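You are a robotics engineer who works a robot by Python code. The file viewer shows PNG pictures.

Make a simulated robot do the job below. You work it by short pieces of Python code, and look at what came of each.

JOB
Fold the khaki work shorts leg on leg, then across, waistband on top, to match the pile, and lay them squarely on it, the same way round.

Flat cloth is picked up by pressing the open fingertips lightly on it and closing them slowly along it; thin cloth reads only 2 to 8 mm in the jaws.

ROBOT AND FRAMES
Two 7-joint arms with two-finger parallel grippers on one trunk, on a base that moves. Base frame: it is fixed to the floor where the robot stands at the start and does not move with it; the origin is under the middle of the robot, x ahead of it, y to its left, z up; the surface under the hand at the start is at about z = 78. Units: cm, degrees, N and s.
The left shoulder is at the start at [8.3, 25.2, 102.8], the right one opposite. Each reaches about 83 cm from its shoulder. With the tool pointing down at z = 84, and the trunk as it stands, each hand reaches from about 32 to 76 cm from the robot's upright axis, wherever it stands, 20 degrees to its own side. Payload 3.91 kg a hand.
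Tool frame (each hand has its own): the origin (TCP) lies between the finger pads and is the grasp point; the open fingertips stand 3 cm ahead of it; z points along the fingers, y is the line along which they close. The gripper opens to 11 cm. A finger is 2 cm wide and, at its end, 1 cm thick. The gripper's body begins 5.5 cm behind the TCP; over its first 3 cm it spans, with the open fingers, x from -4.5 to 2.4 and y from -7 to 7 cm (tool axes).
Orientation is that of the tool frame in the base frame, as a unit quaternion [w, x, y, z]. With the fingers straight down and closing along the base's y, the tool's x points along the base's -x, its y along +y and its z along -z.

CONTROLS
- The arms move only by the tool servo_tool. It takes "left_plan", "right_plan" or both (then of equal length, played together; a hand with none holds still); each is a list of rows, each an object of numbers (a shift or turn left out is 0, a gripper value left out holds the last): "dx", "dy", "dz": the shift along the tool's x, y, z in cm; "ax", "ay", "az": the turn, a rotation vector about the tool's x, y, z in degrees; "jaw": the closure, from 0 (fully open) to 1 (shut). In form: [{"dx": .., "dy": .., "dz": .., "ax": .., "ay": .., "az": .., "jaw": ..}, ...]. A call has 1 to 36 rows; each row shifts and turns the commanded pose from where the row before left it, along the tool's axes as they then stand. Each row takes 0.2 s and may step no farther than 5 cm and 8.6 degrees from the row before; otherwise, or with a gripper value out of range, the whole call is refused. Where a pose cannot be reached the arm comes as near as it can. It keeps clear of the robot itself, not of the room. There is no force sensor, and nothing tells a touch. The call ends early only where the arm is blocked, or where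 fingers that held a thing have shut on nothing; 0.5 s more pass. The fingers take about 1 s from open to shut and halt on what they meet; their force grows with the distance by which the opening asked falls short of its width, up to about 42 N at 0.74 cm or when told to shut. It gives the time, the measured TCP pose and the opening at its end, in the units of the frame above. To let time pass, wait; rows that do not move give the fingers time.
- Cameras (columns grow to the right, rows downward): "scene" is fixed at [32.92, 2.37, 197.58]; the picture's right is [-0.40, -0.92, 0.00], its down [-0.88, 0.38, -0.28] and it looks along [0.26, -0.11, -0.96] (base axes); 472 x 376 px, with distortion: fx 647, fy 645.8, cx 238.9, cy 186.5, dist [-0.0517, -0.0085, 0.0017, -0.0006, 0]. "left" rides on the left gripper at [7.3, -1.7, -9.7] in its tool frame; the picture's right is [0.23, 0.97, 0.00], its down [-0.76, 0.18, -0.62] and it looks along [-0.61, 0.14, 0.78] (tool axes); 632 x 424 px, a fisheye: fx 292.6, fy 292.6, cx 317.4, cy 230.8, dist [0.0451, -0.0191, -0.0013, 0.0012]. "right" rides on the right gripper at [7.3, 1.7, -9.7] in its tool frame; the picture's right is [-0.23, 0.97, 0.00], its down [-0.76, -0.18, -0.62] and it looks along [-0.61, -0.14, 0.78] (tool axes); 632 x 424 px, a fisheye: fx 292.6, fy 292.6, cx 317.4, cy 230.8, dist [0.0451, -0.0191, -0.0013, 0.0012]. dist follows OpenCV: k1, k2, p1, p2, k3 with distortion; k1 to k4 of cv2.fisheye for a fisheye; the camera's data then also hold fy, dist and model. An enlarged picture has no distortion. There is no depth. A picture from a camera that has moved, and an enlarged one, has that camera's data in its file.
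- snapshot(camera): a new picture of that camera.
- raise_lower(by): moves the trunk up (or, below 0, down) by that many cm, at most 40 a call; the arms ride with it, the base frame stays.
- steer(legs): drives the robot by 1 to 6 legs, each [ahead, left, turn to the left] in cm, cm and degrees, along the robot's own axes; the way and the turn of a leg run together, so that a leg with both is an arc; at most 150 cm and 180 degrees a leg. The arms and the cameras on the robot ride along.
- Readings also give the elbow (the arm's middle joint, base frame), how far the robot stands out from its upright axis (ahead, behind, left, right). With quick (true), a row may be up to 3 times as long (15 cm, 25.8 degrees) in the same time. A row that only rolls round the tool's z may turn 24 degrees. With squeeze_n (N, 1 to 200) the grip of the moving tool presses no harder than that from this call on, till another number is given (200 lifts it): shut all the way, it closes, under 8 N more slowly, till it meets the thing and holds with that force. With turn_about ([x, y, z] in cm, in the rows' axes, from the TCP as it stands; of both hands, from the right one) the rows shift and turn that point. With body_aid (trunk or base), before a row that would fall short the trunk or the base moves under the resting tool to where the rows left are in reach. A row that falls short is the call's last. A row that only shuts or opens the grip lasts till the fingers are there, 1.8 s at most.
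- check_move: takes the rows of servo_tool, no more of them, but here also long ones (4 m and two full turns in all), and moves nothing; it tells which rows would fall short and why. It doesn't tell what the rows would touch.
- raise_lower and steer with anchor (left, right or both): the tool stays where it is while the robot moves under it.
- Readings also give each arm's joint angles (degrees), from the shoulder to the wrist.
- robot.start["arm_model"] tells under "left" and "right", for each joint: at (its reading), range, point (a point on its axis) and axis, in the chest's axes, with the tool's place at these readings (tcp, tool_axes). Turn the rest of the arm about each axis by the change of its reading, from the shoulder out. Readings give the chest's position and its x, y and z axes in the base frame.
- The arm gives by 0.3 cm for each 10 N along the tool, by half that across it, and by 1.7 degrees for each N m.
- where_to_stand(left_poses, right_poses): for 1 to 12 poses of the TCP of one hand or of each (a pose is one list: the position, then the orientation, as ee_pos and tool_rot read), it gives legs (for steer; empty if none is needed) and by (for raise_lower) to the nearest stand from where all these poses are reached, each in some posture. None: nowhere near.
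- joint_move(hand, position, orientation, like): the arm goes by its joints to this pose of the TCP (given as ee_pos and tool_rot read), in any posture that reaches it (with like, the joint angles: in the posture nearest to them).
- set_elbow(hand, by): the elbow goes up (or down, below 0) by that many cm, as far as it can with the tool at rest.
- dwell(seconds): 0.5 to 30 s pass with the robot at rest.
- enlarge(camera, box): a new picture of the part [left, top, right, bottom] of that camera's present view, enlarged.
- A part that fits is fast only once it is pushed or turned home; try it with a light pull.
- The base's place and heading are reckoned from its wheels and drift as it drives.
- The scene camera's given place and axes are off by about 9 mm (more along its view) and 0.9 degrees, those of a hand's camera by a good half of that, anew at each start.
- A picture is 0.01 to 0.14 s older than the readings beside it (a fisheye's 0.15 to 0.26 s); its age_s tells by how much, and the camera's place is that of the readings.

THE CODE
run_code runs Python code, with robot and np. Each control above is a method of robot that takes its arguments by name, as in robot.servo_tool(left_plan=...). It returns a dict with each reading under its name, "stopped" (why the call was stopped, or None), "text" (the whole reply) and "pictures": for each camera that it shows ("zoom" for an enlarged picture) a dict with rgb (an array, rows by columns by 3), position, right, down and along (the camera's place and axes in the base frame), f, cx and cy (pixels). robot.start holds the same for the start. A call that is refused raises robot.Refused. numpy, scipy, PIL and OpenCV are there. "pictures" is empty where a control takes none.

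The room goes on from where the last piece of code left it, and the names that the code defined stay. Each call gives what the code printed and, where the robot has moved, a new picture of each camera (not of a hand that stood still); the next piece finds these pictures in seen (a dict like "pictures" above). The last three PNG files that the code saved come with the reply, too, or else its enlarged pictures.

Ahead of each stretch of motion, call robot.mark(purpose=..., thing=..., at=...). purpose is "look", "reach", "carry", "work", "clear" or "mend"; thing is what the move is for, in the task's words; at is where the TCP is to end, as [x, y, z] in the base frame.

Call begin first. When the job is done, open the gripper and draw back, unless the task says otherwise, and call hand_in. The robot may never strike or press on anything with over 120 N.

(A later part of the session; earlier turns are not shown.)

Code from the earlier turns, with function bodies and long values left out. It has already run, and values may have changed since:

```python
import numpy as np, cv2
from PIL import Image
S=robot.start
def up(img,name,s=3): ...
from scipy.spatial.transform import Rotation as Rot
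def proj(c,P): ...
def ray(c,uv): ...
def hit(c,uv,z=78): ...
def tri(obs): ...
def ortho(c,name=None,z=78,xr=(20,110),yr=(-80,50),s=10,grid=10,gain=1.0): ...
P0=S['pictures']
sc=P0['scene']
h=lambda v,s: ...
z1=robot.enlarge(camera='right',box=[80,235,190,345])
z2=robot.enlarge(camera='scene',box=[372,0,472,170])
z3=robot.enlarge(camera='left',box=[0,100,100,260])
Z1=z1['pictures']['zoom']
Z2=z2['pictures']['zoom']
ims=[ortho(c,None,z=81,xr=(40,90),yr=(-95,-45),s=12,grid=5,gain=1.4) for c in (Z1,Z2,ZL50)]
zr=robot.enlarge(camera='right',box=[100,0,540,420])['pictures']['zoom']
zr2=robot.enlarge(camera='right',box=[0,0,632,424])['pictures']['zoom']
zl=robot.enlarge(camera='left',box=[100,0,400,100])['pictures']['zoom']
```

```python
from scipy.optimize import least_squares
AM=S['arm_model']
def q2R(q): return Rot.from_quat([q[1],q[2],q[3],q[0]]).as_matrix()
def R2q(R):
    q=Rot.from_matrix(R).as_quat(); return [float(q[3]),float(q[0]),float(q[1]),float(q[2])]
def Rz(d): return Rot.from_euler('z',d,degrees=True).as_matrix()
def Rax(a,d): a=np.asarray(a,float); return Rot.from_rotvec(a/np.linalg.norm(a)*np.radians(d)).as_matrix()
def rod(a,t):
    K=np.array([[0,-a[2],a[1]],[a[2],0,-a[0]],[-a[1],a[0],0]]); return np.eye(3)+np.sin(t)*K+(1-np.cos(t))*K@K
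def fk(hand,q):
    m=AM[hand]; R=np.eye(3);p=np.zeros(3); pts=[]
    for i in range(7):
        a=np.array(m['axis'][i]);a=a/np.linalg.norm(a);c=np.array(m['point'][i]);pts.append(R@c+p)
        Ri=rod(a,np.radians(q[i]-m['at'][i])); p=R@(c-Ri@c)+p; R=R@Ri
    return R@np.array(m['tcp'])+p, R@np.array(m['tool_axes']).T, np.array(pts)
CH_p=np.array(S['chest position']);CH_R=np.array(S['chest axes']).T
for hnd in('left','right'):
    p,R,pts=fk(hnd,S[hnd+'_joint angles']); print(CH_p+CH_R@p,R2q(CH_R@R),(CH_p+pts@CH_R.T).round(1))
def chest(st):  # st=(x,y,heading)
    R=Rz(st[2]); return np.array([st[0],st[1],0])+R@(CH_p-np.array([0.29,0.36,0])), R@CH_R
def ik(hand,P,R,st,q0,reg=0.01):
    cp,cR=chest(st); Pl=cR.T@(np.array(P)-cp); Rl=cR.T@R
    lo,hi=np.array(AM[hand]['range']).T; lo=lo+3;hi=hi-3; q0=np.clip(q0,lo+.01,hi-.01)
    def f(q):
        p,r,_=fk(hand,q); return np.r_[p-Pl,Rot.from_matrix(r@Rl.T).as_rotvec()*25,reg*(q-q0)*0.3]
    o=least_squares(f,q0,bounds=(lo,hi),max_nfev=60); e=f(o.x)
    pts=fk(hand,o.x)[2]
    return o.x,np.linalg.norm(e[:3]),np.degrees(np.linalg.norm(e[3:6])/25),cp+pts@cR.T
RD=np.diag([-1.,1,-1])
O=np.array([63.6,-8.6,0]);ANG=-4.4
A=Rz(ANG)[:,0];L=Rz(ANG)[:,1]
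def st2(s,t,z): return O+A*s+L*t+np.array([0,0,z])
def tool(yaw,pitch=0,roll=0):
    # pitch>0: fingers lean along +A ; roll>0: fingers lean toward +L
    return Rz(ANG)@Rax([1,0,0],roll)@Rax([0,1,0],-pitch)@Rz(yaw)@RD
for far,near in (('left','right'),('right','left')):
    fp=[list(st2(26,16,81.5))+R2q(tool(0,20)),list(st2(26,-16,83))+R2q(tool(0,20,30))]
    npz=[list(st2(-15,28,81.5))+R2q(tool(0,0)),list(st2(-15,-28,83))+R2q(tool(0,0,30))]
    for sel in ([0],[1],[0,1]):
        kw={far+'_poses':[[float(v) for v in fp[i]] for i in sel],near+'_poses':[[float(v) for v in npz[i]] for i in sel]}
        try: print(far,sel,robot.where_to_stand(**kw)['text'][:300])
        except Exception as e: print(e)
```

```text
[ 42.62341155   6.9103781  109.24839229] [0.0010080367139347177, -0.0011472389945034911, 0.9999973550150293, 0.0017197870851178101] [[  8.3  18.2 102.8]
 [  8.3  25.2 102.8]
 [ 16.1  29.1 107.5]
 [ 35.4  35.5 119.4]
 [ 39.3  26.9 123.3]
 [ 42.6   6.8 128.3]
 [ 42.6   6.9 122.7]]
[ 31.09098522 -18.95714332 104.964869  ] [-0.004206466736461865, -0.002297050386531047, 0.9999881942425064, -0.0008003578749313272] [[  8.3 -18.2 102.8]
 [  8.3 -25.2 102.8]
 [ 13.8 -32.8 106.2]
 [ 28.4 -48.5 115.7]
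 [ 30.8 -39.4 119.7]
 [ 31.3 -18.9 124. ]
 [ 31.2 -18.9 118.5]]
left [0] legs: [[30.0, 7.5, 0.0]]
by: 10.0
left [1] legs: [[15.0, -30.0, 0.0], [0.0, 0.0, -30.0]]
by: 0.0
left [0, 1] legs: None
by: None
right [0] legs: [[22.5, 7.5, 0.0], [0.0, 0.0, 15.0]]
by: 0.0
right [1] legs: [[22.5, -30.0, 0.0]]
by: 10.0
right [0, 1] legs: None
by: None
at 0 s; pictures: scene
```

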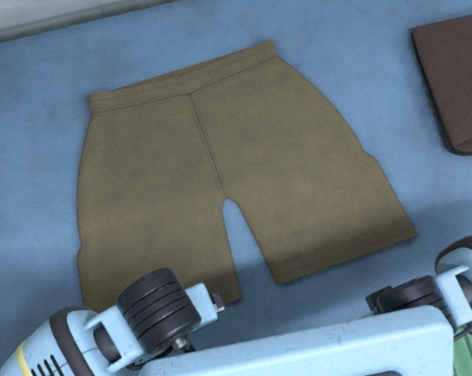

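```python
# table front edge
e1=hit(zr2,(23,271),78)[0]; e2=hit(zr2,(600,212),78)[0]; print('edge',e1,e2)
def edge_x(y): return 33.2+y*0.143
def wrist_d(hand,P,R,st):
    cp,cR=chest(st); sh=cp+cR@np.array([2,25.2 if hand=='left' else -25.2,0]); w=P-R[:,2]*19.0
    return np.linalg.norm(w-sh), Rz(-st[2])@(w-np.array([st[0],st[1],0]))
for far,near,heads in (('left','right',(-8,-20,-30,-40)),('right','left',(-8,0,10,20,30))):
  for hd in heads:
    for nm,sg,roll in (('start',1,0),('end',-1,25)):
        ok=[]
        for y in range(-50,40,5):
            st=(edge_x(y)-16,y,hd)
            d1,w1=wrist_d(far,st2(25,16*sg,81.5),tool(0,25,roll),st); d2,w2=wrist_d(near,st2(-15,28*sg,81.5),tool(0,0,roll),st)
            if max(d1,d2)<62: ok.append((y,round(d1),round(d2),tuple(w2[:2].round().astype(int).tolist())))
        print(far,hd,nm,ok)
```

```text
edge [ 21.06091292 -94.00676398  78.        ] [38.55134763 38.49021372 78.        ]
left -8 start [(-5, 55, 60, (30, 30)), (0, 56, 55, (30, 25)), (5, 57, 51, (30, 20)), (10, 59, 46, (30, 15)), (15, 61, 42, (30, 10))]
left -8 end [(-50, 58, 46, (35, 12)), (-45, 58, 42, (35, 6)), (-40, 59, 38, (35, 1)), (-35, 60, 35, (35, -4)), (-30, 61, 32, (35, -9))]
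left -20 start [(0, 51, 59, (25, 31)), (5, 52, 54, (26, 26)), (10, 53, 50, (27, 21)), (15, 55, 46, (28, 16)), (20, 57, 42, (29, 11)), (25, 60, 38, (30, 6))]
left -20 end [(-50, 53, 50, (31, 18)), (-45, 53, 46, (32, 14)), (-40, 53, 43, (33, 9)), (-35, 54, 40, (35, 4)), (-30, 55, 37, (36, -1)), (-25, 57, 35, (37, -6)), (-20, 59, 33, (38, -11)), (-15, 62, 32, (39, -16))]
left -30 start [(0, 47, 61, (19, 35)), (5, 48, 57, (21, 30)), (10, 49, 53, (23, 25)), (15, 51, 49, (25, 20)), (20, 53, 45, (26, 16)), (25, 56, 42, (28, 11)), (30, 58, 39, (30, 6)), (35, 62, 36, (32, 2))]
left -30 end [(-50, 50, 53, (28, 24)), (-45, 49, 50, (30, 19)), (-40, 49, 46, (31, 14)), (-35, 50, 44, (33, 10)), (-30, 51, 41, (35, 5)), (-25, 53, 39, (37, 0)), (-20, 55, 38, (39, -4)), (-15, 57, 37, (41, -9)), (-10, 60, 37, (43, -14))]
left -40 start [(5, 44, 59, (15, 33)), (10, 45, 55, (18, 29)), (15, 47, 52, (21, 24)), (20, 49, 48, (23, 20)), (25, 51, 45, (26, 16)), (30, 54, 43, (29, 12)), (35, 57, 40, (31, 7))]
left -40 end [(-50, 47, 56, (23, 28)), (-45, 46, 53, (26, 24)), (-40, 46, 50, (29, 20)), (-35, 46, 47, (31, 15)), (-30, 47, 45, (34, 11)), (-25, 49, 43, (37, 7)), (-20, 51, 42, (39, 2)), (-15, 53, 42, (42, -2)), (-10, 55, 42, (45, -6)), (-5, 58, 42, (47, -11)), (0, 62, 43, (50, -15))]
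right -8 start [(15, 61, 27, (30, 10)), (20, 59, 30, (30, 5)), (25, 57, 34, (30, 0)), (30, 56, 38, (30, -5)), (35, 55, 42, (30, -10))]
right -8 end [(-20, 62, 51, (34, -19)), (-15, 60, 56, (34, -24)), (-10, 59, 60, (34, -29))]
right 0 start [(10, 59, 28, (32, 10)), (15, 57, 31, (31, 5)), (20, 55, 33, (31, 0)), (25, 54, 37, (30, -5)), (30, 52, 41, (29, -10)), (35, 52, 44, (29, -15))]
right 0 end [(-25, 60, 50, (32, -18)), (-20, 58, 54, (32, -23)), (-15, 56, 58, (31, -28))]
right 10 start [(0, 60, 31, (37, 14)), (5, 57, 31, (35, 10)), (10, 55, 33, (33, 5)), (15, 52, 35, (32, 0)), (20, 51, 37, (30, -5)), (25, 49, 40, (29, -10)), (30, 48, 44, (27, -14)), (35, 48, 48, (26, -19))]
right 10 end [(-35, 60, 46, (32, -14)), (-30, 58, 49, (30, -19)), (-25, 55, 53, (29, -24)), (-20, 53, 57, (27, -28)), (-15, 52, 61, (25, -33))]
right 20 start [(-5, 59, 35, (41, 12)), (0, 56, 35, (39, 8)), (5, 53, 36, (36, 3)), (10, 50, 37, (34, -1)), (15, 48, 39, (31, -6)), (20, 46, 41, (29, -10)), (25, 45, 44, (27, -15)), (30, 44, 47, (24, -19)), (35, 44, 50, (22, -23))]
right 20 end [(-45, 62, 44, (34, -10)), (-40, 59, 46, (31, -15)), (-35, 56, 49, (29, -19)), (-30, 53, 52, (26, -24)), (-25, 51, 56, (24, -28)), (-20, 49, 59, (22, -33))]
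right 30 start [(-15, 61, 43, (49, 13)), (-10, 58, 41, (46, 9)), (-5, 54, 40, (42, 5)), (0, 51, 39, (39, 1)), (5, 48, 40, (36, -3)), (10, 46, 41, (33, -7)), (15, 44, 42, (30, -11)), (20, 42, 44, (27, -15)), (25, 41, 47, (24, -19)), (30, 41, 49, (21, -23)), (35, 41, 53, (17, -27))]
right 30 end [(-50, 61, 46, (34, -12)), (-45, 57, 47, (31, -16)), (-40, 54, 49, (28, -20)), (-35, 51, 52, (25, -24)), (-30, 49, 55, (22, -28)), (-25, 47, 58, (19, -32)), (-20, 45, 61, (16, -36))]
at 0 s; pictures: none, as the robot has not moved
```

```python
im=ortho(sc,None,z=78,xr=(35,100),yr=(-45,32),s=10,grid=0).astype(float)
m=((im[...,0]-im[...,2])>-8)&(im.sum(-1)>60)
m=cv2.morphologyEx(m.astype(np.uint8),cv2.MORPH_OPEN,np.ones((5,5)))
n,lab,stt,_=cv2.connectedComponentsWithStats(m); m=(lab==lab[300,350]).astype(np.uint8)
rr,cc=np.nonzero(m); XY=np.c_[100-rr/10,32-cc/10,np.zeros(len(rr))]
ss=(XY-O)@A; tt=(XY-O)@L
for s_ in (29,28,26,24,22,20,18,15,10,5,0,-3,-6,-10,-14,-17,-18):
    k=abs(ss-s_)<.1
    if k.any(): print(s_,tt[k].min().round(1),tt[k].max().round(1))
for t_ in (-30,-20,-18,-10,-5,0,5,10,18,19):
    k=abs(tt-t_)<.1; print('t',t_,ss[k].min().round(1),ss[k].max().round(1))
def rows_from(poses,p0,R0,jaws=None):
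    out=[];p=np.array(p0,float);R=R0
    for i,(P,Q) in enumerate(poses):
        d=R.T@(np.array(P)-p); a=np.degrees(Rot.from_matrix(R.T@Q).as_rotvec())
        r=dict(dx=float(d[0]),dy=float(d[1]),dz=float(d[2]),ax=float(a[0]),ay=float(a[1]),az=float(a[2]))
        if jaws is not None and jaws[i] is not None: r['jaw']=float(jaws[i])
        out.append(r);p=np.array(P,float);R=Q
    return out
def rel(pose,st,cur=(0.29,0.36,0.1)):
    R=Rz(cur[2]-st[2]); return (R@(pose[0]-np.array([st[0],st[1],0]))+np.array([cur[0],cur[1],0]),R@pose[1])
def T1(s,t,h,roll,yaw=0,pitch=0):
    # fingertip at (s,t), h above the table; camera on +t side; roll>0 fingers lean to +t
    R=Rz(ANG)@Rax([0,1,0],-pitch)@Rax([1,0,0],roll)@Rz(yaw-90)@RD
    return (st2(s,t,78+h)-3*R[:,2],R)
def best_ik(hand,pose,st):
    b=None
    for q0 in ([100,40,-60,70,-40,70,100 if hand=='left' else -50],[120,60,-40,90,-60,80,50 if hand=='left' else -50]):
        r=ik(hand,pose[0],pose[1],st,np.array(q0,float))
        if b is None or r[1]+r[2]<b[1]+b[2]: b=r
    return b
for far,near,cands in (('right','left',[((18,5,20),(10,-40,20)),((18,5,25),(11,-35,10)),((19,10,20),(12,-30,5))]),('left','right',[((20,22,-22),(13,-28,-22))])):
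    for s1,s2 in cands:
        print(far,s1,s2)
        for nm,hand,pose,st in (('start',far,T1(25,18.8,0,-5,-15),s1),('start',near,T1(-14,29.3,0,-15,-4),s1),('end',far,T1(21.3,-19.2,1.5,45),s2),('end',near,T1(-10.5,-28.3,1.5,45),s2)):
            q,e,ea,pts=best_ik(hand,pose,st); print('  ',nm,hand,q.round(),round(e,1),round(ea,1),'elbow',(Rz(-st[2])@(pts[3]-[st[0],st[1],0])).round(),'wrist',(Rz(-st[2])@(pts[5]-[st[0],st[1],0])).round())
```

```text
29 -19.2 20.1
28 -19.3 20.2
26 -19.3 20.2
24 -20.0 21.0
22 -21.2 22.2
20 -22.2 23.2
18 -23.2 24.2
15 -24.5 25.5
10 -26.3 27.3
5 -27.6 28.6
0 -28.4 29.2
-3 -29.8 30.8
-6 -30.1 31.0
-10 -30.6 31.4
-14 -31.0 9.4
-17 -31.3 7.2
-18 -31.4 7.1
t -30 -18.6 -3.1
t -20 -18.7 24.1
t -18 -18.7 29.4
t -10 -18.7 28.9
t -5 -18.8 28.9
t 0 0.0 28.9
t 5 -18.7 28.9
t 10 -13.5 28.9
t 18 -8.9 29.4
t 19 -9.1 29.5
right (18, 5, 20) (10, -40, 20)
   start right [125.  15. -99.  42. -86.  88. -23.] 0.0 0.0 elbow [ 41. -31. 103.] wrist [ 70. -20. 100.]
   start left [110.  32. -82. 123. -94.  84. 152.] 0.0 0.0 elbow [37. 40. 96.] wrist [40.  9. 99.]
   end right [110.  31. -76.  58. -71.  56. -50.] 0.0 0.0 elbow [ 37. -40.  96.] wrist [ 66. -29.  95.]
   end left [ 128.  -20. -104.   85.  -94.  112.  168.] 3.6 7.6 elbow [ 38.  11. 104.] wrist [ 34. -19.  97.]
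right (18, 5, 25) (11, -35, 10)
   start right [124.  26. -96.  55. -89.  89. -17.] 0.0 0.0 elbow [ 39. -38. 102.] wrist [ 68. -26. 100.]
   start left [112.  25. -84. 119. -92.  82. 149.] 0.0 0.0 elbow [39. 36. 97.] wrist [41.  6. 99.]
   end right [112.  19. -78.  48. -67.  61. -59.] 0.0 0.0 elbow [ 40. -34.  97.] wrist [ 68. -22.  95.]
   end left [ 130.  -20. -106.   80.  -86.  112.  169.] 3.1 7.2 elbow [ 38.  11. 105.] wrist [ 37. -19.  97.]
right (19, 10, 20) (12, -30, 5)
   start right [124.  26. -96.  58. -90.  89. -19.] 0.0 0.0 elbow [ 39. -38. 102.] wrist [ 67. -24. 100.]
   start left [111.  24. -83. 124. -96.  83. 160.] 0.0 0.0 elbow [39. 36. 96.] wrist [37.  5. 99.]
   end right [112.  17. -77.  46. -66.  64. -63.] 0.0 0.0 elbow [ 40. -33.  97.] wrist [ 69. -21.  95.]
   end left [ 129.  -20. -105.   77.  -84.  112.  169.] 4.3 10.3 elbow [ 38.  11. 105.] wrist [ 39. -19.  97.]
left (20, 22, -22) (13, -28, -22)
   start left [124.  10. -96.  39. -82.  82. 121.] 0.0 0.0 elbow [ 41.  28. 102.] wrist [ 69.  15. 100.]
   start right [124. -19. -96.  96. -89.  99.  12.] 0.0 0.0 elbow [ 38. -12. 102.] wrist [28. 17. 99.]
   end left [ 120.   -8. -119.   11.  -99.  107.  123.] 0.2 0.4 elbow [40. 17. 99.] wrist [70. 10. 95.]
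   end right [ 95.  26. -72. 114. -92.  64. -28.] 0.0 0.0 elbow [ 36. -37.  89.] wrist [43. -8. 95.]
at 0 s; pictures: none, as the robot has not moved
```

```python
O=np.array([63.6,-8.6,0])+0.45*L
def T1(s,t,h,roll,yaw,pitch=0,zt=78):
    R=Rz(ANG)@Rax([0,1,0],-pitch)@Rax([1,0,0],roll)@Rz(yaw)@RD
    return (st2(s,t,zt+h)-3*R[:,2],R)
cur={h_:(np.array(S[h_+'_ee_pos']),q2R(S[h_+'_tool_rot'])) for h_ in('left','right')}
def interp(a,b,n):
    rv=Rot.from_matrix(a[1].T@b[1]).as_rotvec()
    return [(a[0]+(b[0]-a[0])*u,a[1]@Rot.from_rotvec(rv*u).as_matrix()) for u in np.arange(1,n+1)/n]
def emul(seq):
    Lp=[];Rp=[];l=cur['left'];r=cur['right']
    for pl,pr,st,n in seq:
        a=rel(pl,st);b=rel(pr,st);Lp+=interp(l,a,n);Rp+=interp(r,b,n);l,r=a,b
    return robot.check_move(left_plan=rows_from(Lp,*cur['left']),right_plan=rows_from(Rp,*cur['right']))['text']
s1=(18.5,2,22); s1b=tuple(np.r_[np.array(s1[:2])-26*L[:2],22]); s2=(11,-39,6)
seq=[(T1(-13.5,29.6,9,-10,86),T1(24.3,18.9,9,0,-105),s1,6),
     (T1(-13.5,29.6,0,-10,86),T1(24.3,18.9,0,0,-105),s1,1),
     (T1(-10.3,29.3,0,-10,86),T1(21.3,19.7,0,0,-105),s1,1),
     (T1(-10.3,16,20,5,90),T1(21,13,13,15,-90,10),s1,3),
     (T1(-10.3,-10,20,5,90),T1(21,-13,13,15,-90,10),s2,3),
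     (T1(-10.3,-28.5,1.5,35,94),T1(21.3,-19,1.5,50,-80,10),s2,4)]
print(emul(seq))
for pl,pr,st,n in seq:
    for hand,p,q0 in (('left',pl,[110,30,-80,110,-90,85,-30]),('right',pr,[120,20,-90,50,-80,80,-30])):
        q,e,ea,pts=ik(hand,p[0],p[1],st,np.array(q0,float)); print(hand,q.round(),round(e,1),round(ea,1),'elbow',(Rz(-st[2])@(pts[3]-[st[0],st[1],0])).round(),'wrist',(Rz(-st[2])@(pts[5]-[st[0],st[1],0])).round())
```

```text
right hand would fall short: row 14, 15, 16 (row 14: the arm is stretched; short by 6.6 cm and 3.0 degrees; another posture of the arm reaches the last pose; with body_aid the robot looks for a place from which the rows are in reach)
left [120.  31. -75. 121. -82.  94. -29.] 0.0 0.0 elbow [ 38.  40. 102.] wrist [ 41.  10. 109.]
right [132.  18. -94.  49. -83.  93. -18.] 0.0 0.0 elbow [ 40. -33. 107.] wrist [ 68. -20. 109.]
left [112.  32. -82. 122. -94.  88. -32.] 0.0 0.0 elbow [37. 40. 97.] wrist [ 41.  10. 100.]
right [124.  19. -96.  50. -86.  85. -18.] 0.0 0.0 elbow [ 40. -33. 102.] wrist [ 68. -20. 100.]
left [112.  29. -82. 115. -94.  88. -35.] 0.0 0.0 elbow [38. 38. 97.] wrist [ 44.   8. 100.]
right [124.  21. -96.  60. -87.  85. -10.] 0.0 0.0 elbow [ 40. -35. 103.] wrist [ 66. -18. 100.]
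left [140.  -2. -74.  98. -73. 107. -13.] 0.0 0.0 elbow [ 40.  21. 113.] wrist [ 35.  -9. 120.]
right [132.  45. -86.  89. -89.  82. -20.] 0.0 0.0 elbow [ 33. -47. 107.] wrist [ 57. -27. 112.]
left [137.  38. -74. 113. -73. 112. -22.] 0.0 0.0 elbow [ 35.  43. 110.] wrist [ 43.  15. 120.]
right [132. -20. -89.  11. -82.  75. -50.] 2.7 4.6 elbow [ 38. -11. 107.] wrist [ 65.   2. 111.]
left [ 128.   -9. -102.   92.  -87.  112.    4.] 0.0 0.0 elbow [ 40.  17. 104.] wrist [ 38. -13.  98.]
right [109.   9. -72.  44. -74.  52. -75.] 0.0 0.0 elbow [ 40. -28.  95.] wrist [ 68. -13.  93.]
at 0 s; pictures: scene
```

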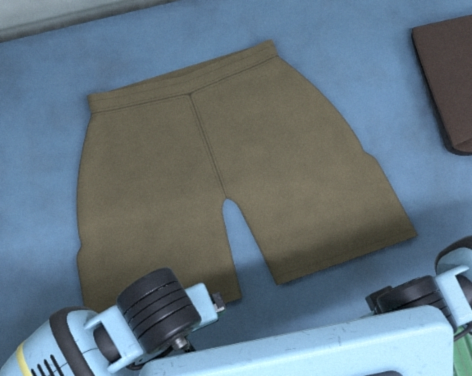

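```python
for s2 in [(11.5,-40,12),(12,-38,12),(12,-42,16)]:
    seq=[(T1(-13.5,29.6,9,-10,86),T1(24.3,18.9,9,0,-105),s1,6),
     (T1(-13.5,29.6,0,-10,86),T1(24.3,18.9,0,0,-105),s1,1),
     (T1(-10.3,29.3,0,-10,86),T1(21.3,19.7,0,0,-105),s1,1),
     (T1(-10.3,18,19,5,90),T1(21,15,11,30,-90,10),s1,3),
     (T1(-10.3,-12,19,5,90),T1(21,-15,11,30,-90,10),s2,3),
     (T1(-10.3,-28.5,1.5,30,94),T1(21.3,-19,1.5,50,-80,10),s2,4)]
    print(s2,emul(seq))
    for pl,pr,st,n in seq[3:]:
        for hand,p,q0 in (('left',pl,[110,30,-80,110,-90,85,-30]),('right',pr,[120,20,-90,50,-80,80,-30])):
            q,e,ea,pts=ik(hand,p[0],p[1],st,np.array(q0,float)); print(hand,q.round(),round(e,1),round(ea,1),'elbow',(Rz(-st[2])@(pts[3]-[st[0],st[1],0])).round(),'wrist',(Rz(-st[2])@(pts[5]-[st[0],st[1],0])).round())
```

```text
(11.5, -40, 12) every row is in reach
left [139.   1. -75. 100. -74. 107. -13.] 0.0 0.0 elbow [ 40.  22. 112.] wrist [ 36.  -7. 119.]
right [124.  50. -82.  94. -87.  67. -23.] 0.0 0.0 elbow [ 31. -49. 103.] wrist [ 56. -31. 108.]
left [135.  29. -74. 109. -75. 111. -24.] 0.0 0.0 elbow [ 38.  39. 109.] wrist [ 44.  10. 119.]
right [127.   6. -84.  44. -82.  66. -40.] 0.0 0.0 elbow [ 41. -26. 105.] wrist [ 67. -10. 108.]
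left [125. -11. -98.  92. -92. 112.  -0.] 0.0 0.0 elbow [ 40.  16. 103.] wrist [ 37. -15.  99.]
right [107.  21. -74.  59. -78.  48. -65.] 0.0 0.0 elbow [ 39. -35.  94.] wrist [ 66. -19.  93.]
(12, -38, 12) left hand would fall short: row 18 (row 18: the arm would meet the robot's body; short by 2.1 cm and 2.0 degrees; another posture of the arm reaches the last pose; with body_aid the robot looks for a place from which the rows are in reach)
left [139.   1. -75. 100. -74. 107. -13.] 0.0 0.0 elbow [ 40.  22. 112.] wrist [ 36.  -7. 119.]
right [124.  50. -82.  94. -87.  67. -23.] 0.0 0.0 elbow [ 31. -49. 103.] wrist [ 56. -31. 108.]
left [136.  27. -75. 109. -75. 110. -21.] 0.0 0.0 elbow [ 38.  37. 110.] wrist [ 43.   8. 119.]
right [126.  11. -84.  52. -83.  66. -37.] 0.0 0.0 elbow [ 41. -29. 104.] wrist [ 66. -11. 108.]
left [125. -14. -98.  89. -91. 112.   0.] 0.0 0.0 elbow [ 40.  14. 103.] wrist [ 36. -17.  99.]
right [107.  25. -73.  63. -78.  48. -64.] 0.0 0.0 elbow [ 38. -37.  94.] wrist [ 65. -21.  93.]
(12, -42, 16) left hand would fall short: row 18 (row 18: the arm would meet the robot's body; short by 0.7 cm and 1.0 degrees; another posture of the arm reaches the last pose; with body_aid the robot looks for a place from which the rows are in reach)
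left [139.   1. -75. 100. -74. 107. -13.] 0.0 0.0 elbow [ 40.  22. 112.] wrist [ 36.  -7. 119.]
right [124.  50. -82.  94. -87.  67. -23.] 0.0 0.0 elbow [ 31. -49. 103.] wrist [ 56. -31. 108.]
left [135.  27. -74. 107. -77. 111. -28.] 0.0 0.0 elbow [ 38.  38. 109.] wrist [ 44.   9. 119.]
right [127.  12. -85.  52. -84.  66. -34.] 0.0 0.0 elbow [ 41. -30. 105.] wrist [ 66. -12. 108.]
left [125. -12. -98.  92. -93. 112.  -3.] 0.0 0.0 elbow [ 40.  15. 103.] wrist [ 36. -15.  99.]
right [107.  27. -75.  66. -80.  45. -59.] 0.0 0.0 elbow [ 38. -38.  94.] wrist [ 64. -22.  93.]
at 0 s; pictures: scene
```

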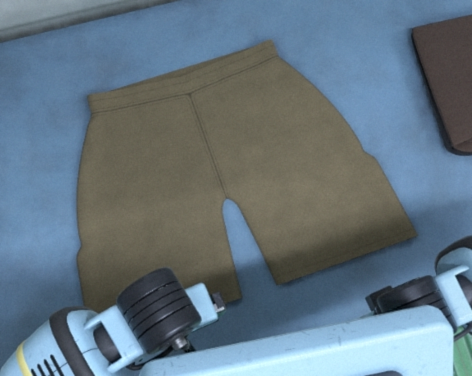

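```python
def leg_to(cur_,tgt):
    d=(Rz(-cur_[2])@np.array([tgt[0]-cur_[0],tgt[1]-cur_[1],0]))[:2]; th=np.radians(tgt[2]-cur_[2])
    if abs(th)>1e-4:
        M=np.array([[np.sin(th),-(1-np.cos(th))],[1-np.cos(th),np.sin(th)]])/th; d=np.linalg.solve(M,d)
    return [float(d[0]),float(d[1]),float(tgt[2]-cur_[2])]
LOG=[]
robot.mark(purpose='reach',thing='khaki work shorts',at=[float(v) for v in T1(24.3,18.9,0,0,-105)[0]])
lg=leg_to(S['robot x, y, heading'],s1);print(lg)
r=robot.steer(legs=[lg]);LOG.append(r);print(r['text'])
```

```text
[18.297906933735646, -1.8921319941089993, 21.9]
time: 1.9
left_ee_pos: [55.32, 23.56, 109.23]
left_tool_rot: [0.001, -0.187, 0.982, 0.001]
left_grip_width: 11.0
left_joint angles: [155.0, 23.1, -82.7, 98.1, -58.5, 104.0, -99.1]
left_elbow: [38.0, 47.51, 119.39]
right_ee_pos: [53.98, -4.74, 104.95]
right_tool_rot: [-0.003, -0.188, 0.982, -0.002]
right_grip_width: 11.0
right_joint angles: [155.4, 49.3, -77.2, 131.4, -49.3, 102.0, -91.3]
right_elbow: [62.19, -33.29, 115.82]
trunk travel left (down, up): [-28.8, 22.6]
robot x, y, heading: [18.22, 1.66, 21.2]
stands out: [47.0, 32.0, 42.0, 56.0]
chest position: [24.27, 3.95, 103.91]
chest axes: [[0.7696, 0.3018, -0.5627], [-0.3651, 0.931, 0.0], [0.5239, 0.2054, 0.8267]]
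at 2 s; pictures: scene, right, left
```

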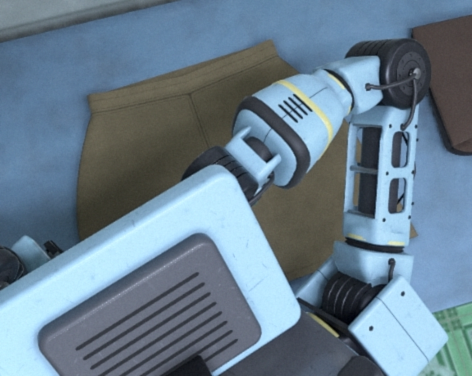

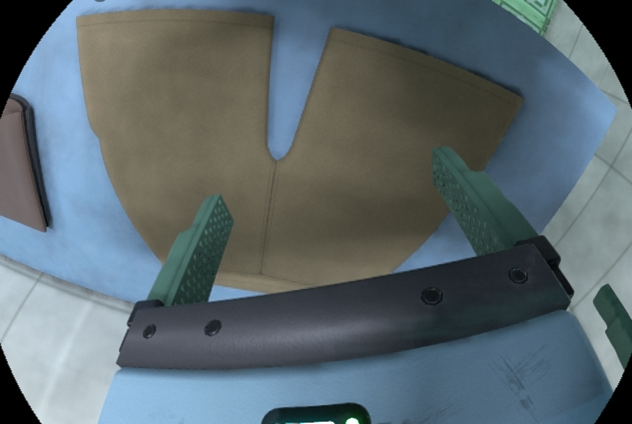

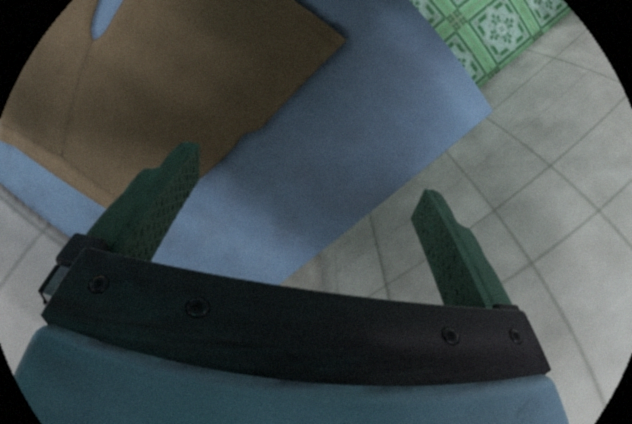

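```python
P1=dict(seen)
ortho(P1['right'],'a.png',xr=(30,105),yr=(-80,50));ortho(P1['left'],'b.png',xr=(30,105),yr=(-80,50),gain=1.5)
zp=robot.enlarge(camera='right',box=[0,80,90,250])['pictures']['zoom']
Image.fromarray(np.hstack([zp['rgb'],cv2.resize(ortho(zp,None,z=82,xr=(40,90),yr=(-95,-45),s=12,grid=5,gain=1.3),(632,632))])).save('c.png')
```

```text
at 2 s; pictures: a.png, b.png, c.png
```

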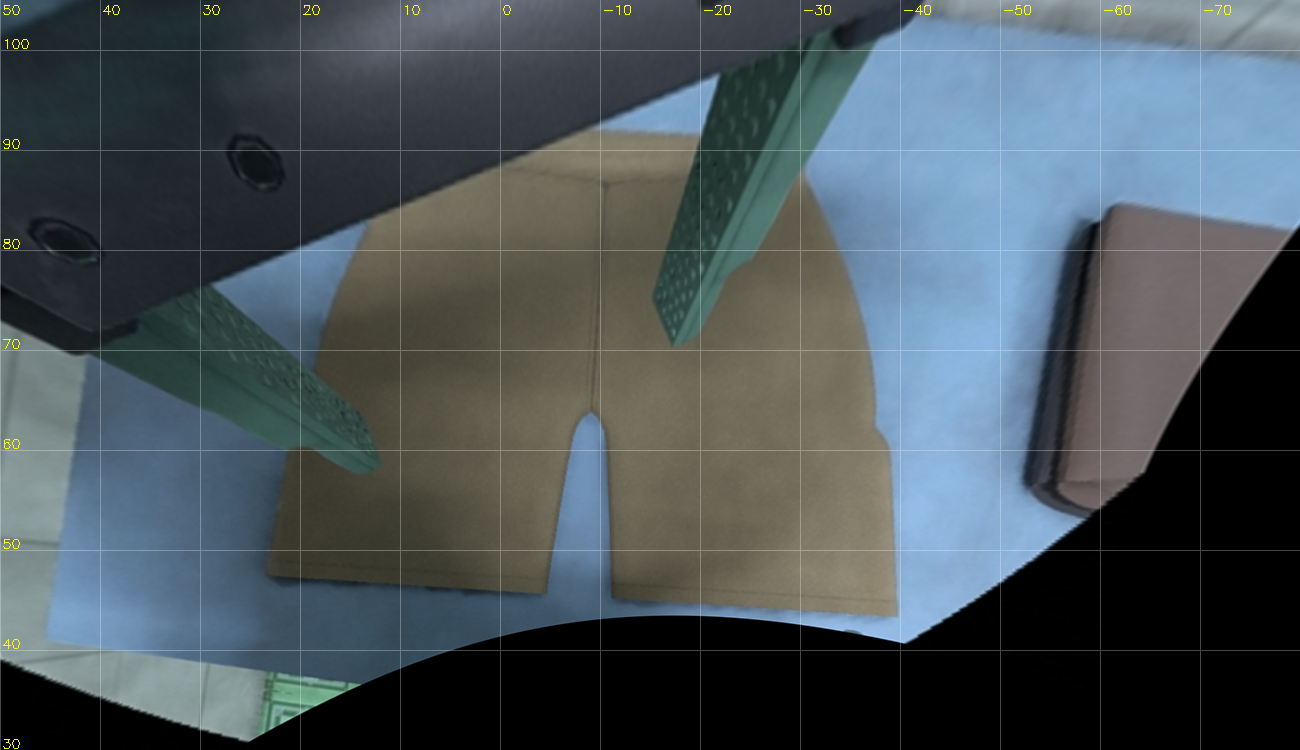

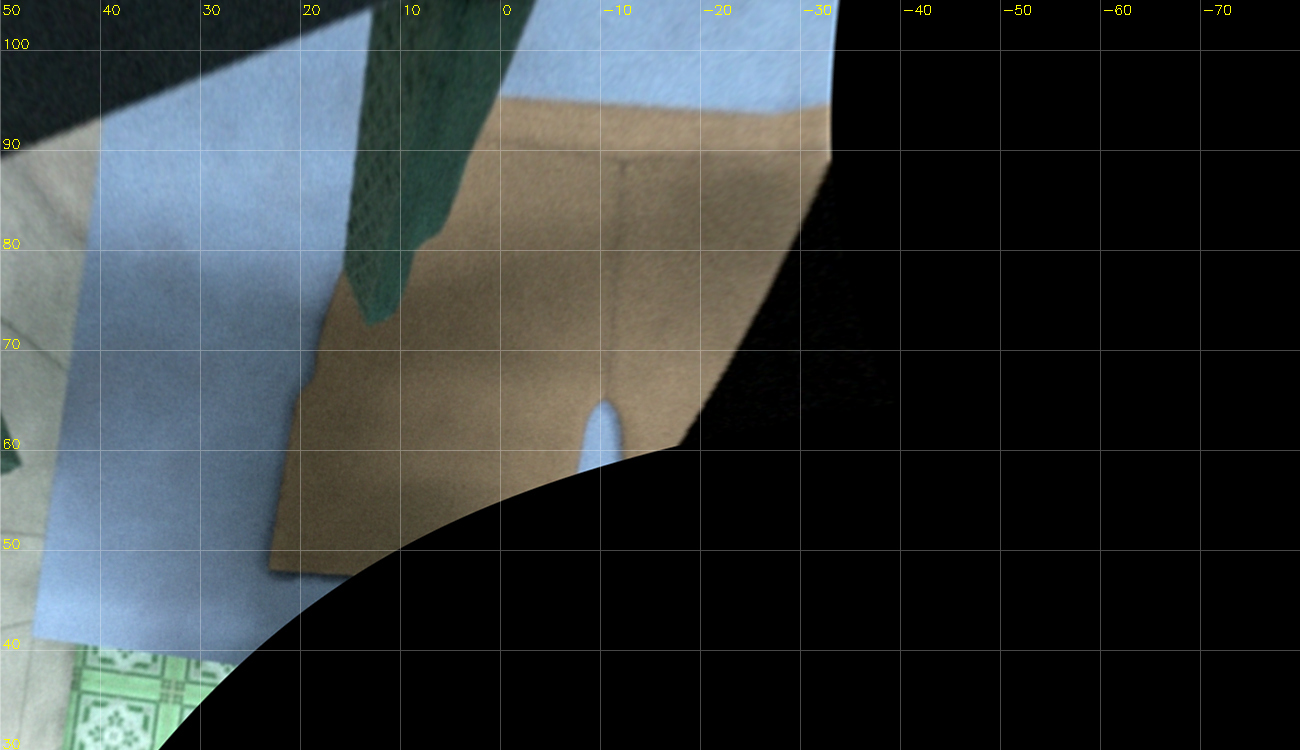

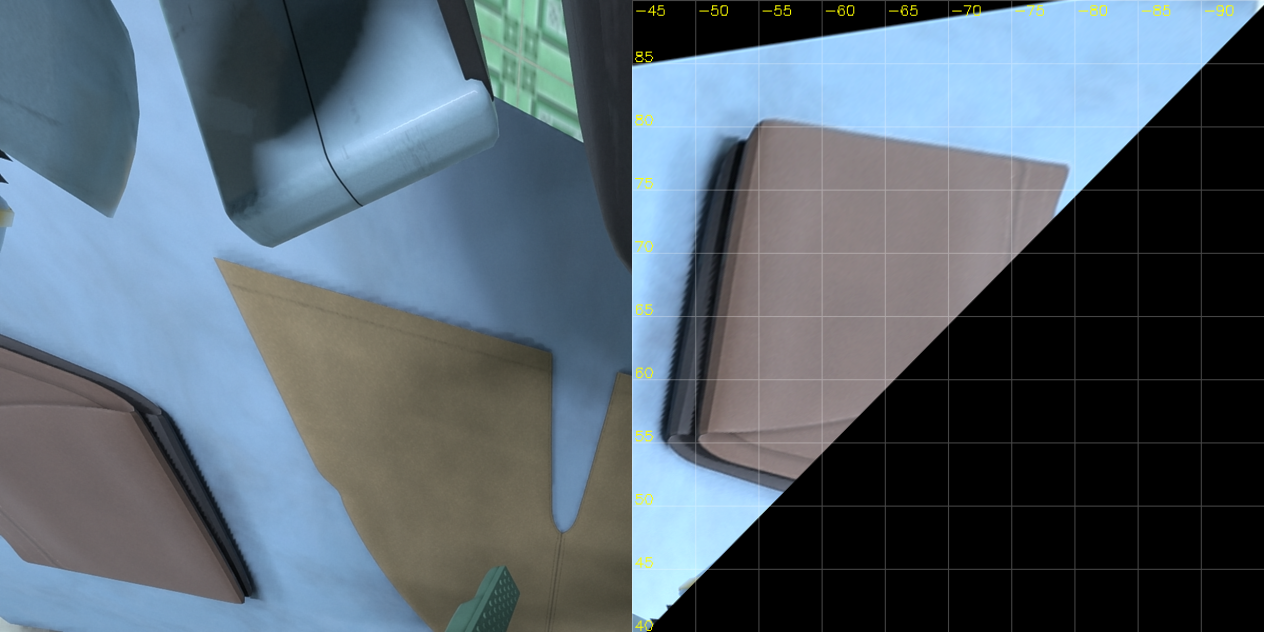

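```python
O=np.array([63.9,-9.1,0]);ANG=-4.1;A=Rz(ANG)[:,0];L=Rz(ANG)[:,1]
def meas(r,h_): return (np.array(r[h_+'_ee_pos'],float),q2R(r[h_+'_tool_rot']))
cmd={h_:meas(r,h_) for h_ in('left','right')}
def lerp(a,b,u):
    rv=Rot.from_matrix(a[1].T@b[1]).as_rotvec(); return (a[0]+(b[0]-a[0])*u,a[1]@Rot.from_rotvec(rv*u).as_matrix())
def ease(n,k=0.25):
    # trapezoid speed profile
    t=(np.arange(200)+.5)/200; v=np.minimum(1,np.minimum(t,1-t)/k+0.25); c=np.r_[0,np.cumsum(v)];c/=c[-1]
    return np.interp(np.arange(1,n+1)/n,np.linspace(0,1,201),c)
def line(a,b,n): return [lerp(a,b,u) for u in ease(n)]
def jw(w): return float(np.clip(1-w/11.0,0,1))
def play(Lp=None,Rp=None,jl=None,jr=None,check=False,**kw):
    global r
    a={}
    if Lp is not None: a['left_plan']=rows_from(Lp,*cmd['left'],jaws=jl)
    if Rp is not None: a['right_plan']=rows_from(Rp,*cmd['right'],jaws=jr)
    for k,v in a.items():
        md=max(np.linalg.norm([q['dx'],q['dy'],q['dz']]) for q in v); ma=max(np.linalg.norm([q['ax'],q['ay'],q['az']]) for q in v)
        if check: print(k,len(v),'max step',round(md,2),round(ma,2))
    if check:
        t=robot.check_move(**a)['text']; print(t); return t
    r=robot.servo_tool(**a,**kw); LOG.append(r)
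    if Lp is not None: cmd['left']=Lp[-1]
    if Rp is not None: cmd['right']=Rp[-1]
    print('t',r['time'],'stopped',r['stopped'],'base',r['robot x, y, heading'],'chest',r['chest position'])
    for h_ in('left','right'):
        m_=meas(r,h_); print(h_,m_[0],'err',(m_[0]-cmd[h_][0]).round(2),np.degrees(Rot.from_matrix(m_[1]@cmd[h_][1].T).as_rotvec()).round(2),'grip',r[h_+'_grip_width'],r[h_+'_joint angles'])
    return r
hl=T1(-13.5,29.6,8,-8,86);hr=T1(24.3,18.9,8,0,-105)
n=21
Lp=line(cmd['left'],hl,n);Rp=line(cmd['right'],hr,n)
js=[jw(11-4*min(1,(i+1)/12)) for i in range(n)]
t=play(Lp,Rp,js,js,check=True)
if 'every row' in t:
    robot.mark(purpose='reach',thing='khaki work shorts, left edge at waistband and hem',at=[float(v) for v in T1(24.3,18.9,0,0,-105)[0]])
    play(Lp,Rp,js,js)
```

```text
left_plan 21 max step 1.14 3.37
right_plan 21 max step 2.27 7.25
every row is in reach
t 6.6 stopped None base [18.26, 1.67, 21.2] chest [24.27, 3.94, 103.9]
left [52.55 21.8  89.  ] err [-0.03 -0.01  0.03] [0.22 0.15 0.2 ] grip 7.0 [144.1, 29.3, -101.8, 121.2, -72.1, 72.8, -31.3]
right [89.4   8.04 88.96] err [-0.09  0.03 -0.04] [0.28 0.2  0.14] grip 7.0 [134.4, 17.6, -103.6, 47.9, -75.5, 88.8, -20.5]
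at 7 s; pictures: scene, right, left
```

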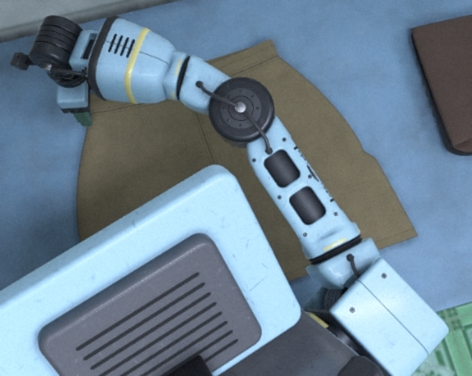

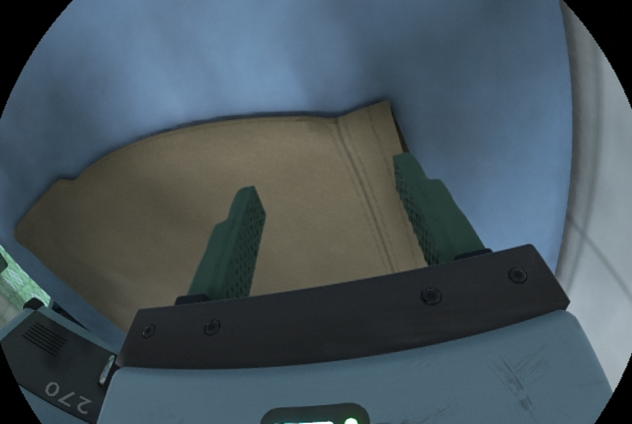

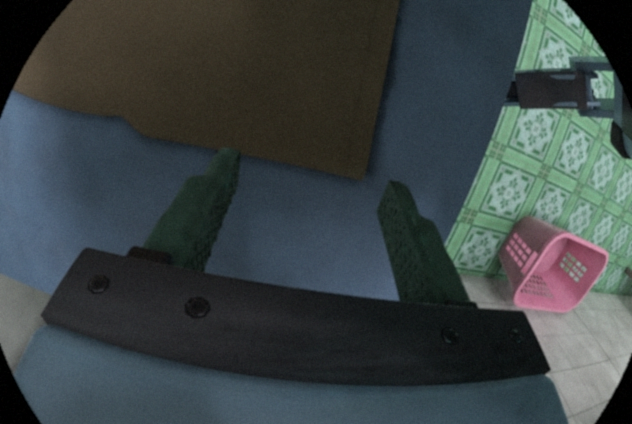

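```python
P2=dict(seen)
zr=robot.enlarge(camera='right',box=[215,70,455,270])['pictures']['zoom']
zl=robot.enlarge(camera='left',box=[195,80,435,280])['pictures']['zoom']
def mark_pts(c,pts,gain=1.,s=1):
    im=np.clip(np.asarray(c['rgb']).astype(float)*gain,0,255).astype(np.uint8)
    im=cv2.resize(im,None,fx=s,fy=s,interpolation=cv2.INTER_CUBIC)
    for p,col in pts:
        u=(proj(c,np.array(p,float)[None])[0]+.5)*s-.5
        if np.all(np.abs(u)<5000): cv2.drawMarker(im,(int(round(u[0])),int(round(u[1]))),col,cv2.MARKER_CROSS,9,1)
    return im
def tips(r,h_,dz=3.0,hw=1.0):
    p,R=meas(r,h_);w=r[h_+'_grip_width']/2
    return [p+R@np.array([x,y,dz]) for x in(-hw,hw) for y in(-w,w)]
Image.fromarray(mark_pts(zr,[(p,(255,0,0)) for p in tips(r,'right')],1.3,2)).save('a.png')
Image.fromarray(mark_pts(zl,[(p,(255,0,0)) for p in tips(r,'left')],2.0,2)).save('b.png')
ZR2,ZL2=zr,zl;R2=r
Image.fromarray(np.hstack([ortho(P2['right'],None,xr=(60,100),yr=(-5,30),s=20,grid=5,gain=1.3),ortho(P2['left'],None,xr=(35,75),yr=(0,35),s=20,grid=5,gain=2)])).save('c.png')
```

```text
at 7 s; pictures: a.png, b.png, c.png
```

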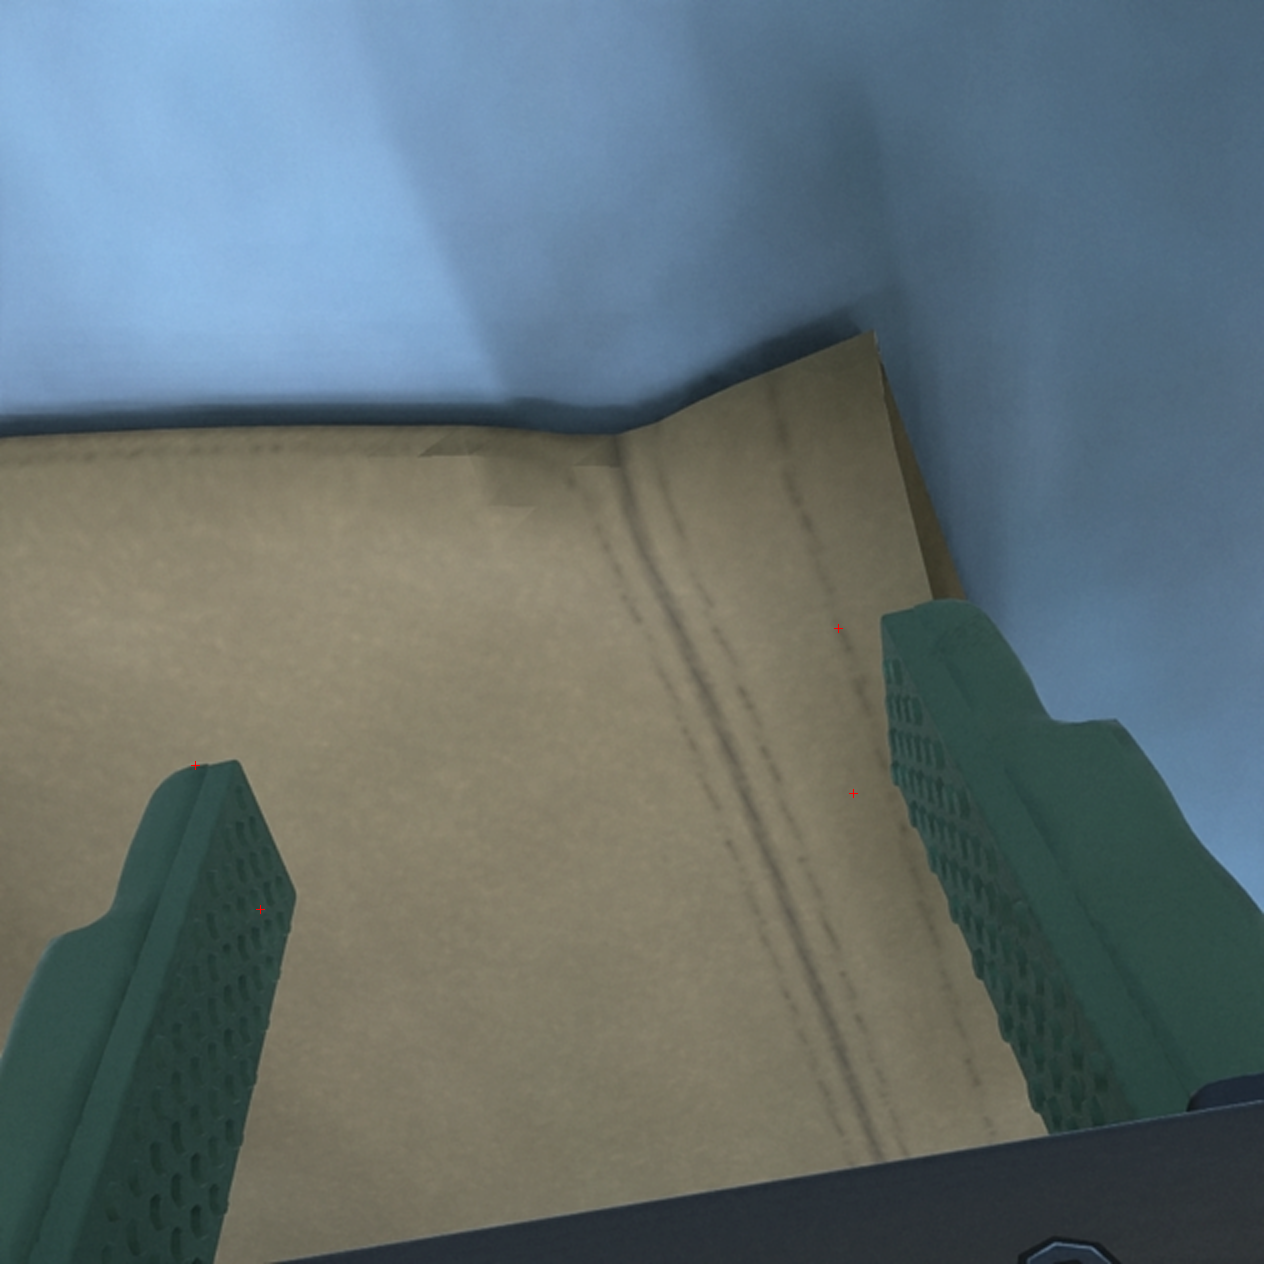

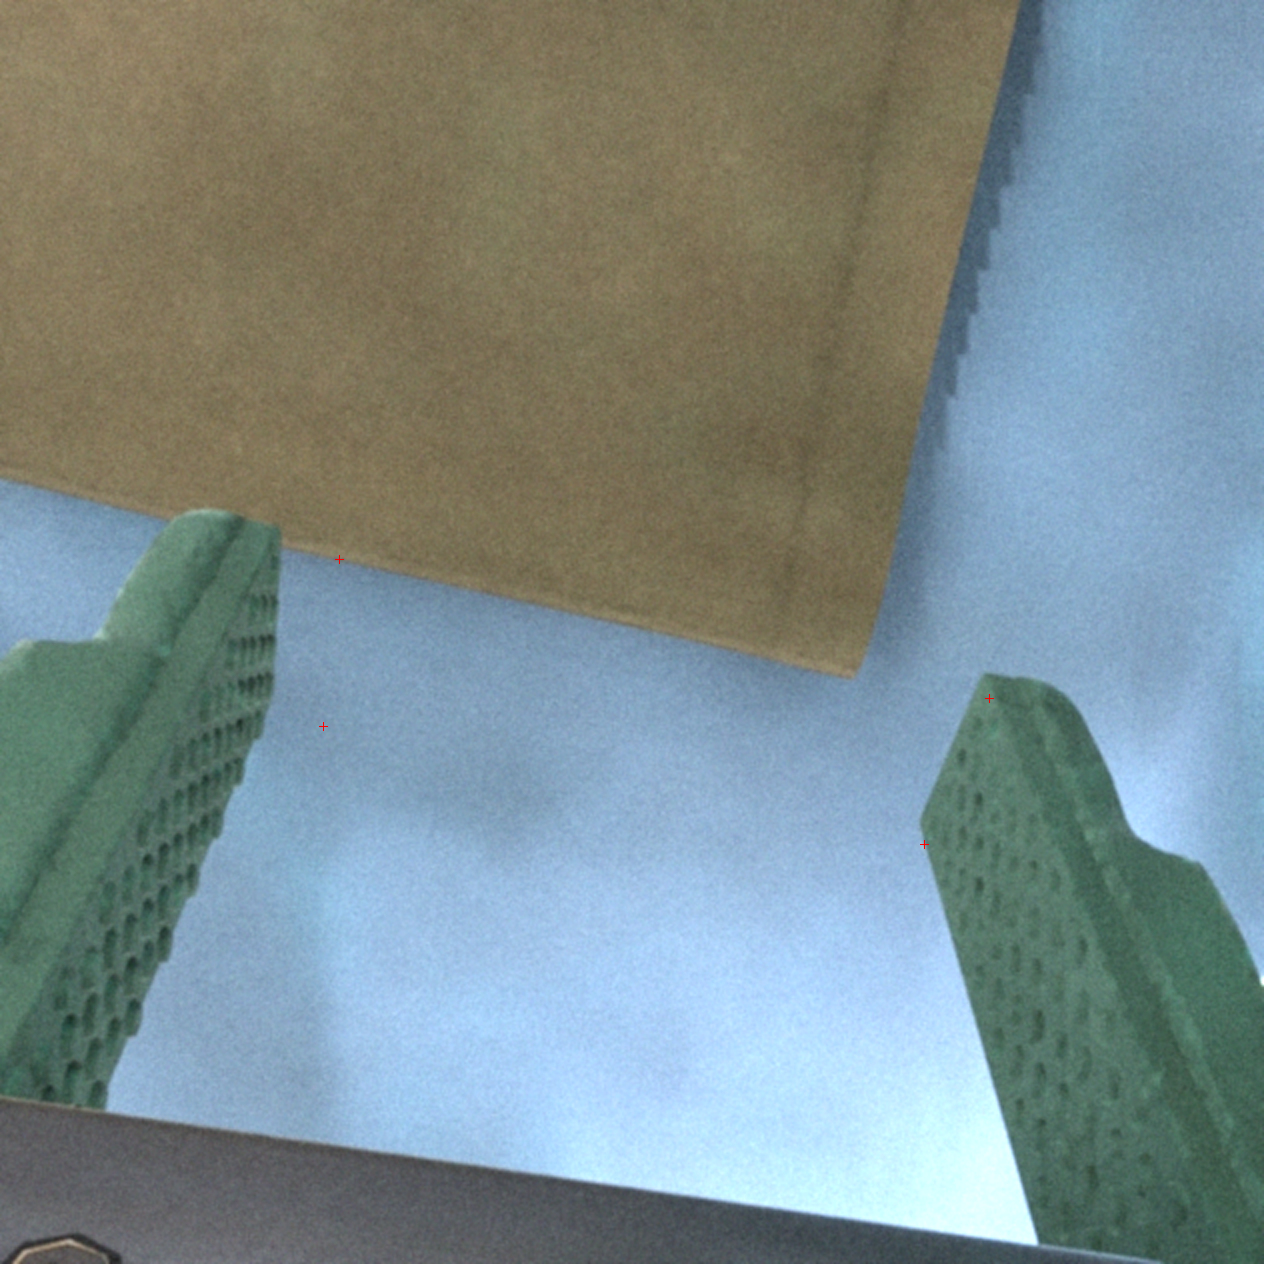

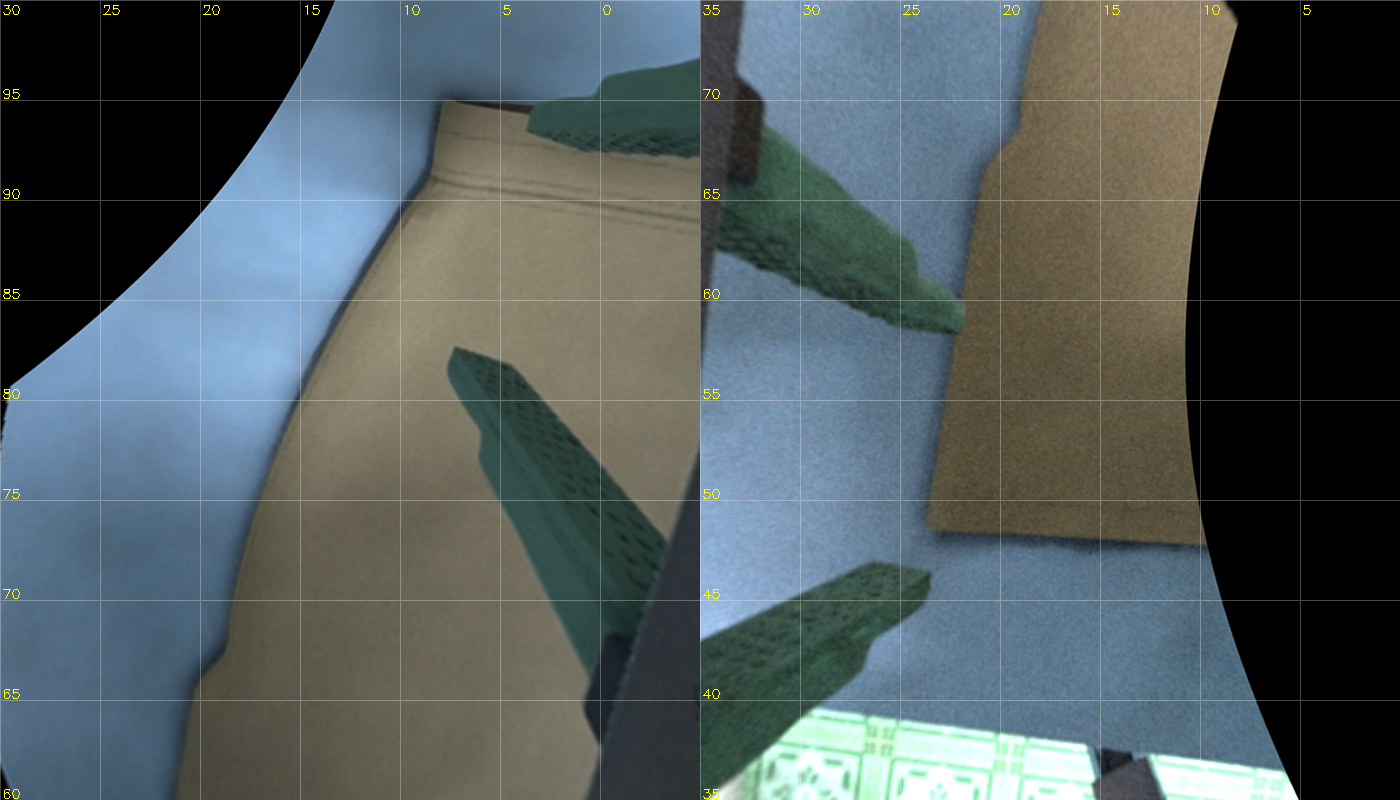

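```python
def crops(items,name,half=14,s=8):
    T=[]
    for c,uv,lab in items:
        u,v=uv; im=np.asarray(c['rgb']).astype(np.float32)
        pt=cv2.getRectSubPix(im,(2*half+1,2*half+1),(float(u),float(v))); pt=np.clip(pt*200/max(np.percentile(pt,98),1),0,255).astype(np.uint8)
        pt=cv2.resize(pt,None,fx=s,fy=s,interpolation=cv2.INTER_CUBIC); k=int((half+.5)*s)
        cv2.drawMarker(pt,(k,k),(255,0,0),cv2.MARKER_CROSS,11,1); cv2.putText(pt,lab,(2,12),0,.42,(255,255,0),1); T.append(pt)
    while len(T)%6: T.append(np.zeros_like(T[0]))
    Image.fromarray(np.vstack([np.hstack(T[i:i+6]) for i in range(0,len(T),6)])).save(name)
def refine(c,uv,w=5):
    im=np.asarray(c['rgb']).astype(np.float32); g=cv2.GaussianBlur(im[...,2],(0,0),0.8)
    p=np.array([[uv]],np.float32); cv2.cornerSubPix(g,p,(w,w),(-1,-1),(3,40,0.01)); return p[0,0].astype(float)
OBS=[] # view, point, uv
V={'sc':('scene',P0['scene'],None,0),'r0':('right',P0['right'],S,0),'l0':('left',P0['left'],S,0),'r1':('right',P1['right'],LOG[0],1),'l1':('left',P1['left'],LOG[0],1),
   'r2':('right',P2['right'],R2,1),'l2':('left',P2['left'],R2,1),'zr2':('right',ZR2,R2,1),'zl2':('left',ZL2,R2,1)}
raw=[('sc','WL',h((263,285),3),1),('sc','WR',h((816,120),3),1),('sc','crotch',h((682,595),3),0),('sc','RinH',h((832,853),3),1),('sc','RoutH',h((1252,706),3),1),('sc','LinH',h((724,895),3),1),('sc','seam',h((570,283),3),0),
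('r0','RinH',h((788,350),2),1),('r0','crotch',h((823,524),2),0),('r0','LoutH',h((1157,320),2),1),
('l0','RinH',h((362,159),2),1),('l0','crotch',h((388,391),2),0),('l0','RoutH',h((83,136),2),1),('l0','LinH',h((456,180),2),1),('l0','LoutH',h((833,290),2),1),('l0','TC',h((1081,301),2),0),
('r1','RoutH',(77,16),1),('r1','RinH',(274,15),1),('r1','LinH',(332,27),1),('r1','LoutH',(524,97),1),('r1','crotch',(277,160),0),('r1','seam',(261,274),0),('r1','TC',(616,109),0),
('l1','LoutH',(346,39),1),('l1','crotch',(94,39),0),('l1','seam',(62,155),0),('l1','TC',(492,112),0),
('zr2','WL',h((874,330),2),0),('zl2','LoutH',h((857,679),2),0),('r2','LoutH',(14,232),0)]
for v,p,uv,rf in raw: OBS.append((v,p,refine(V[v][1],uv,4) if rf else np.array(uv,float)))
crops([(V[v][1],uv,v+' '+p) for v,p,uv in OBS],'a.png')
```

```text
at 7 s; pictures: a.png
```

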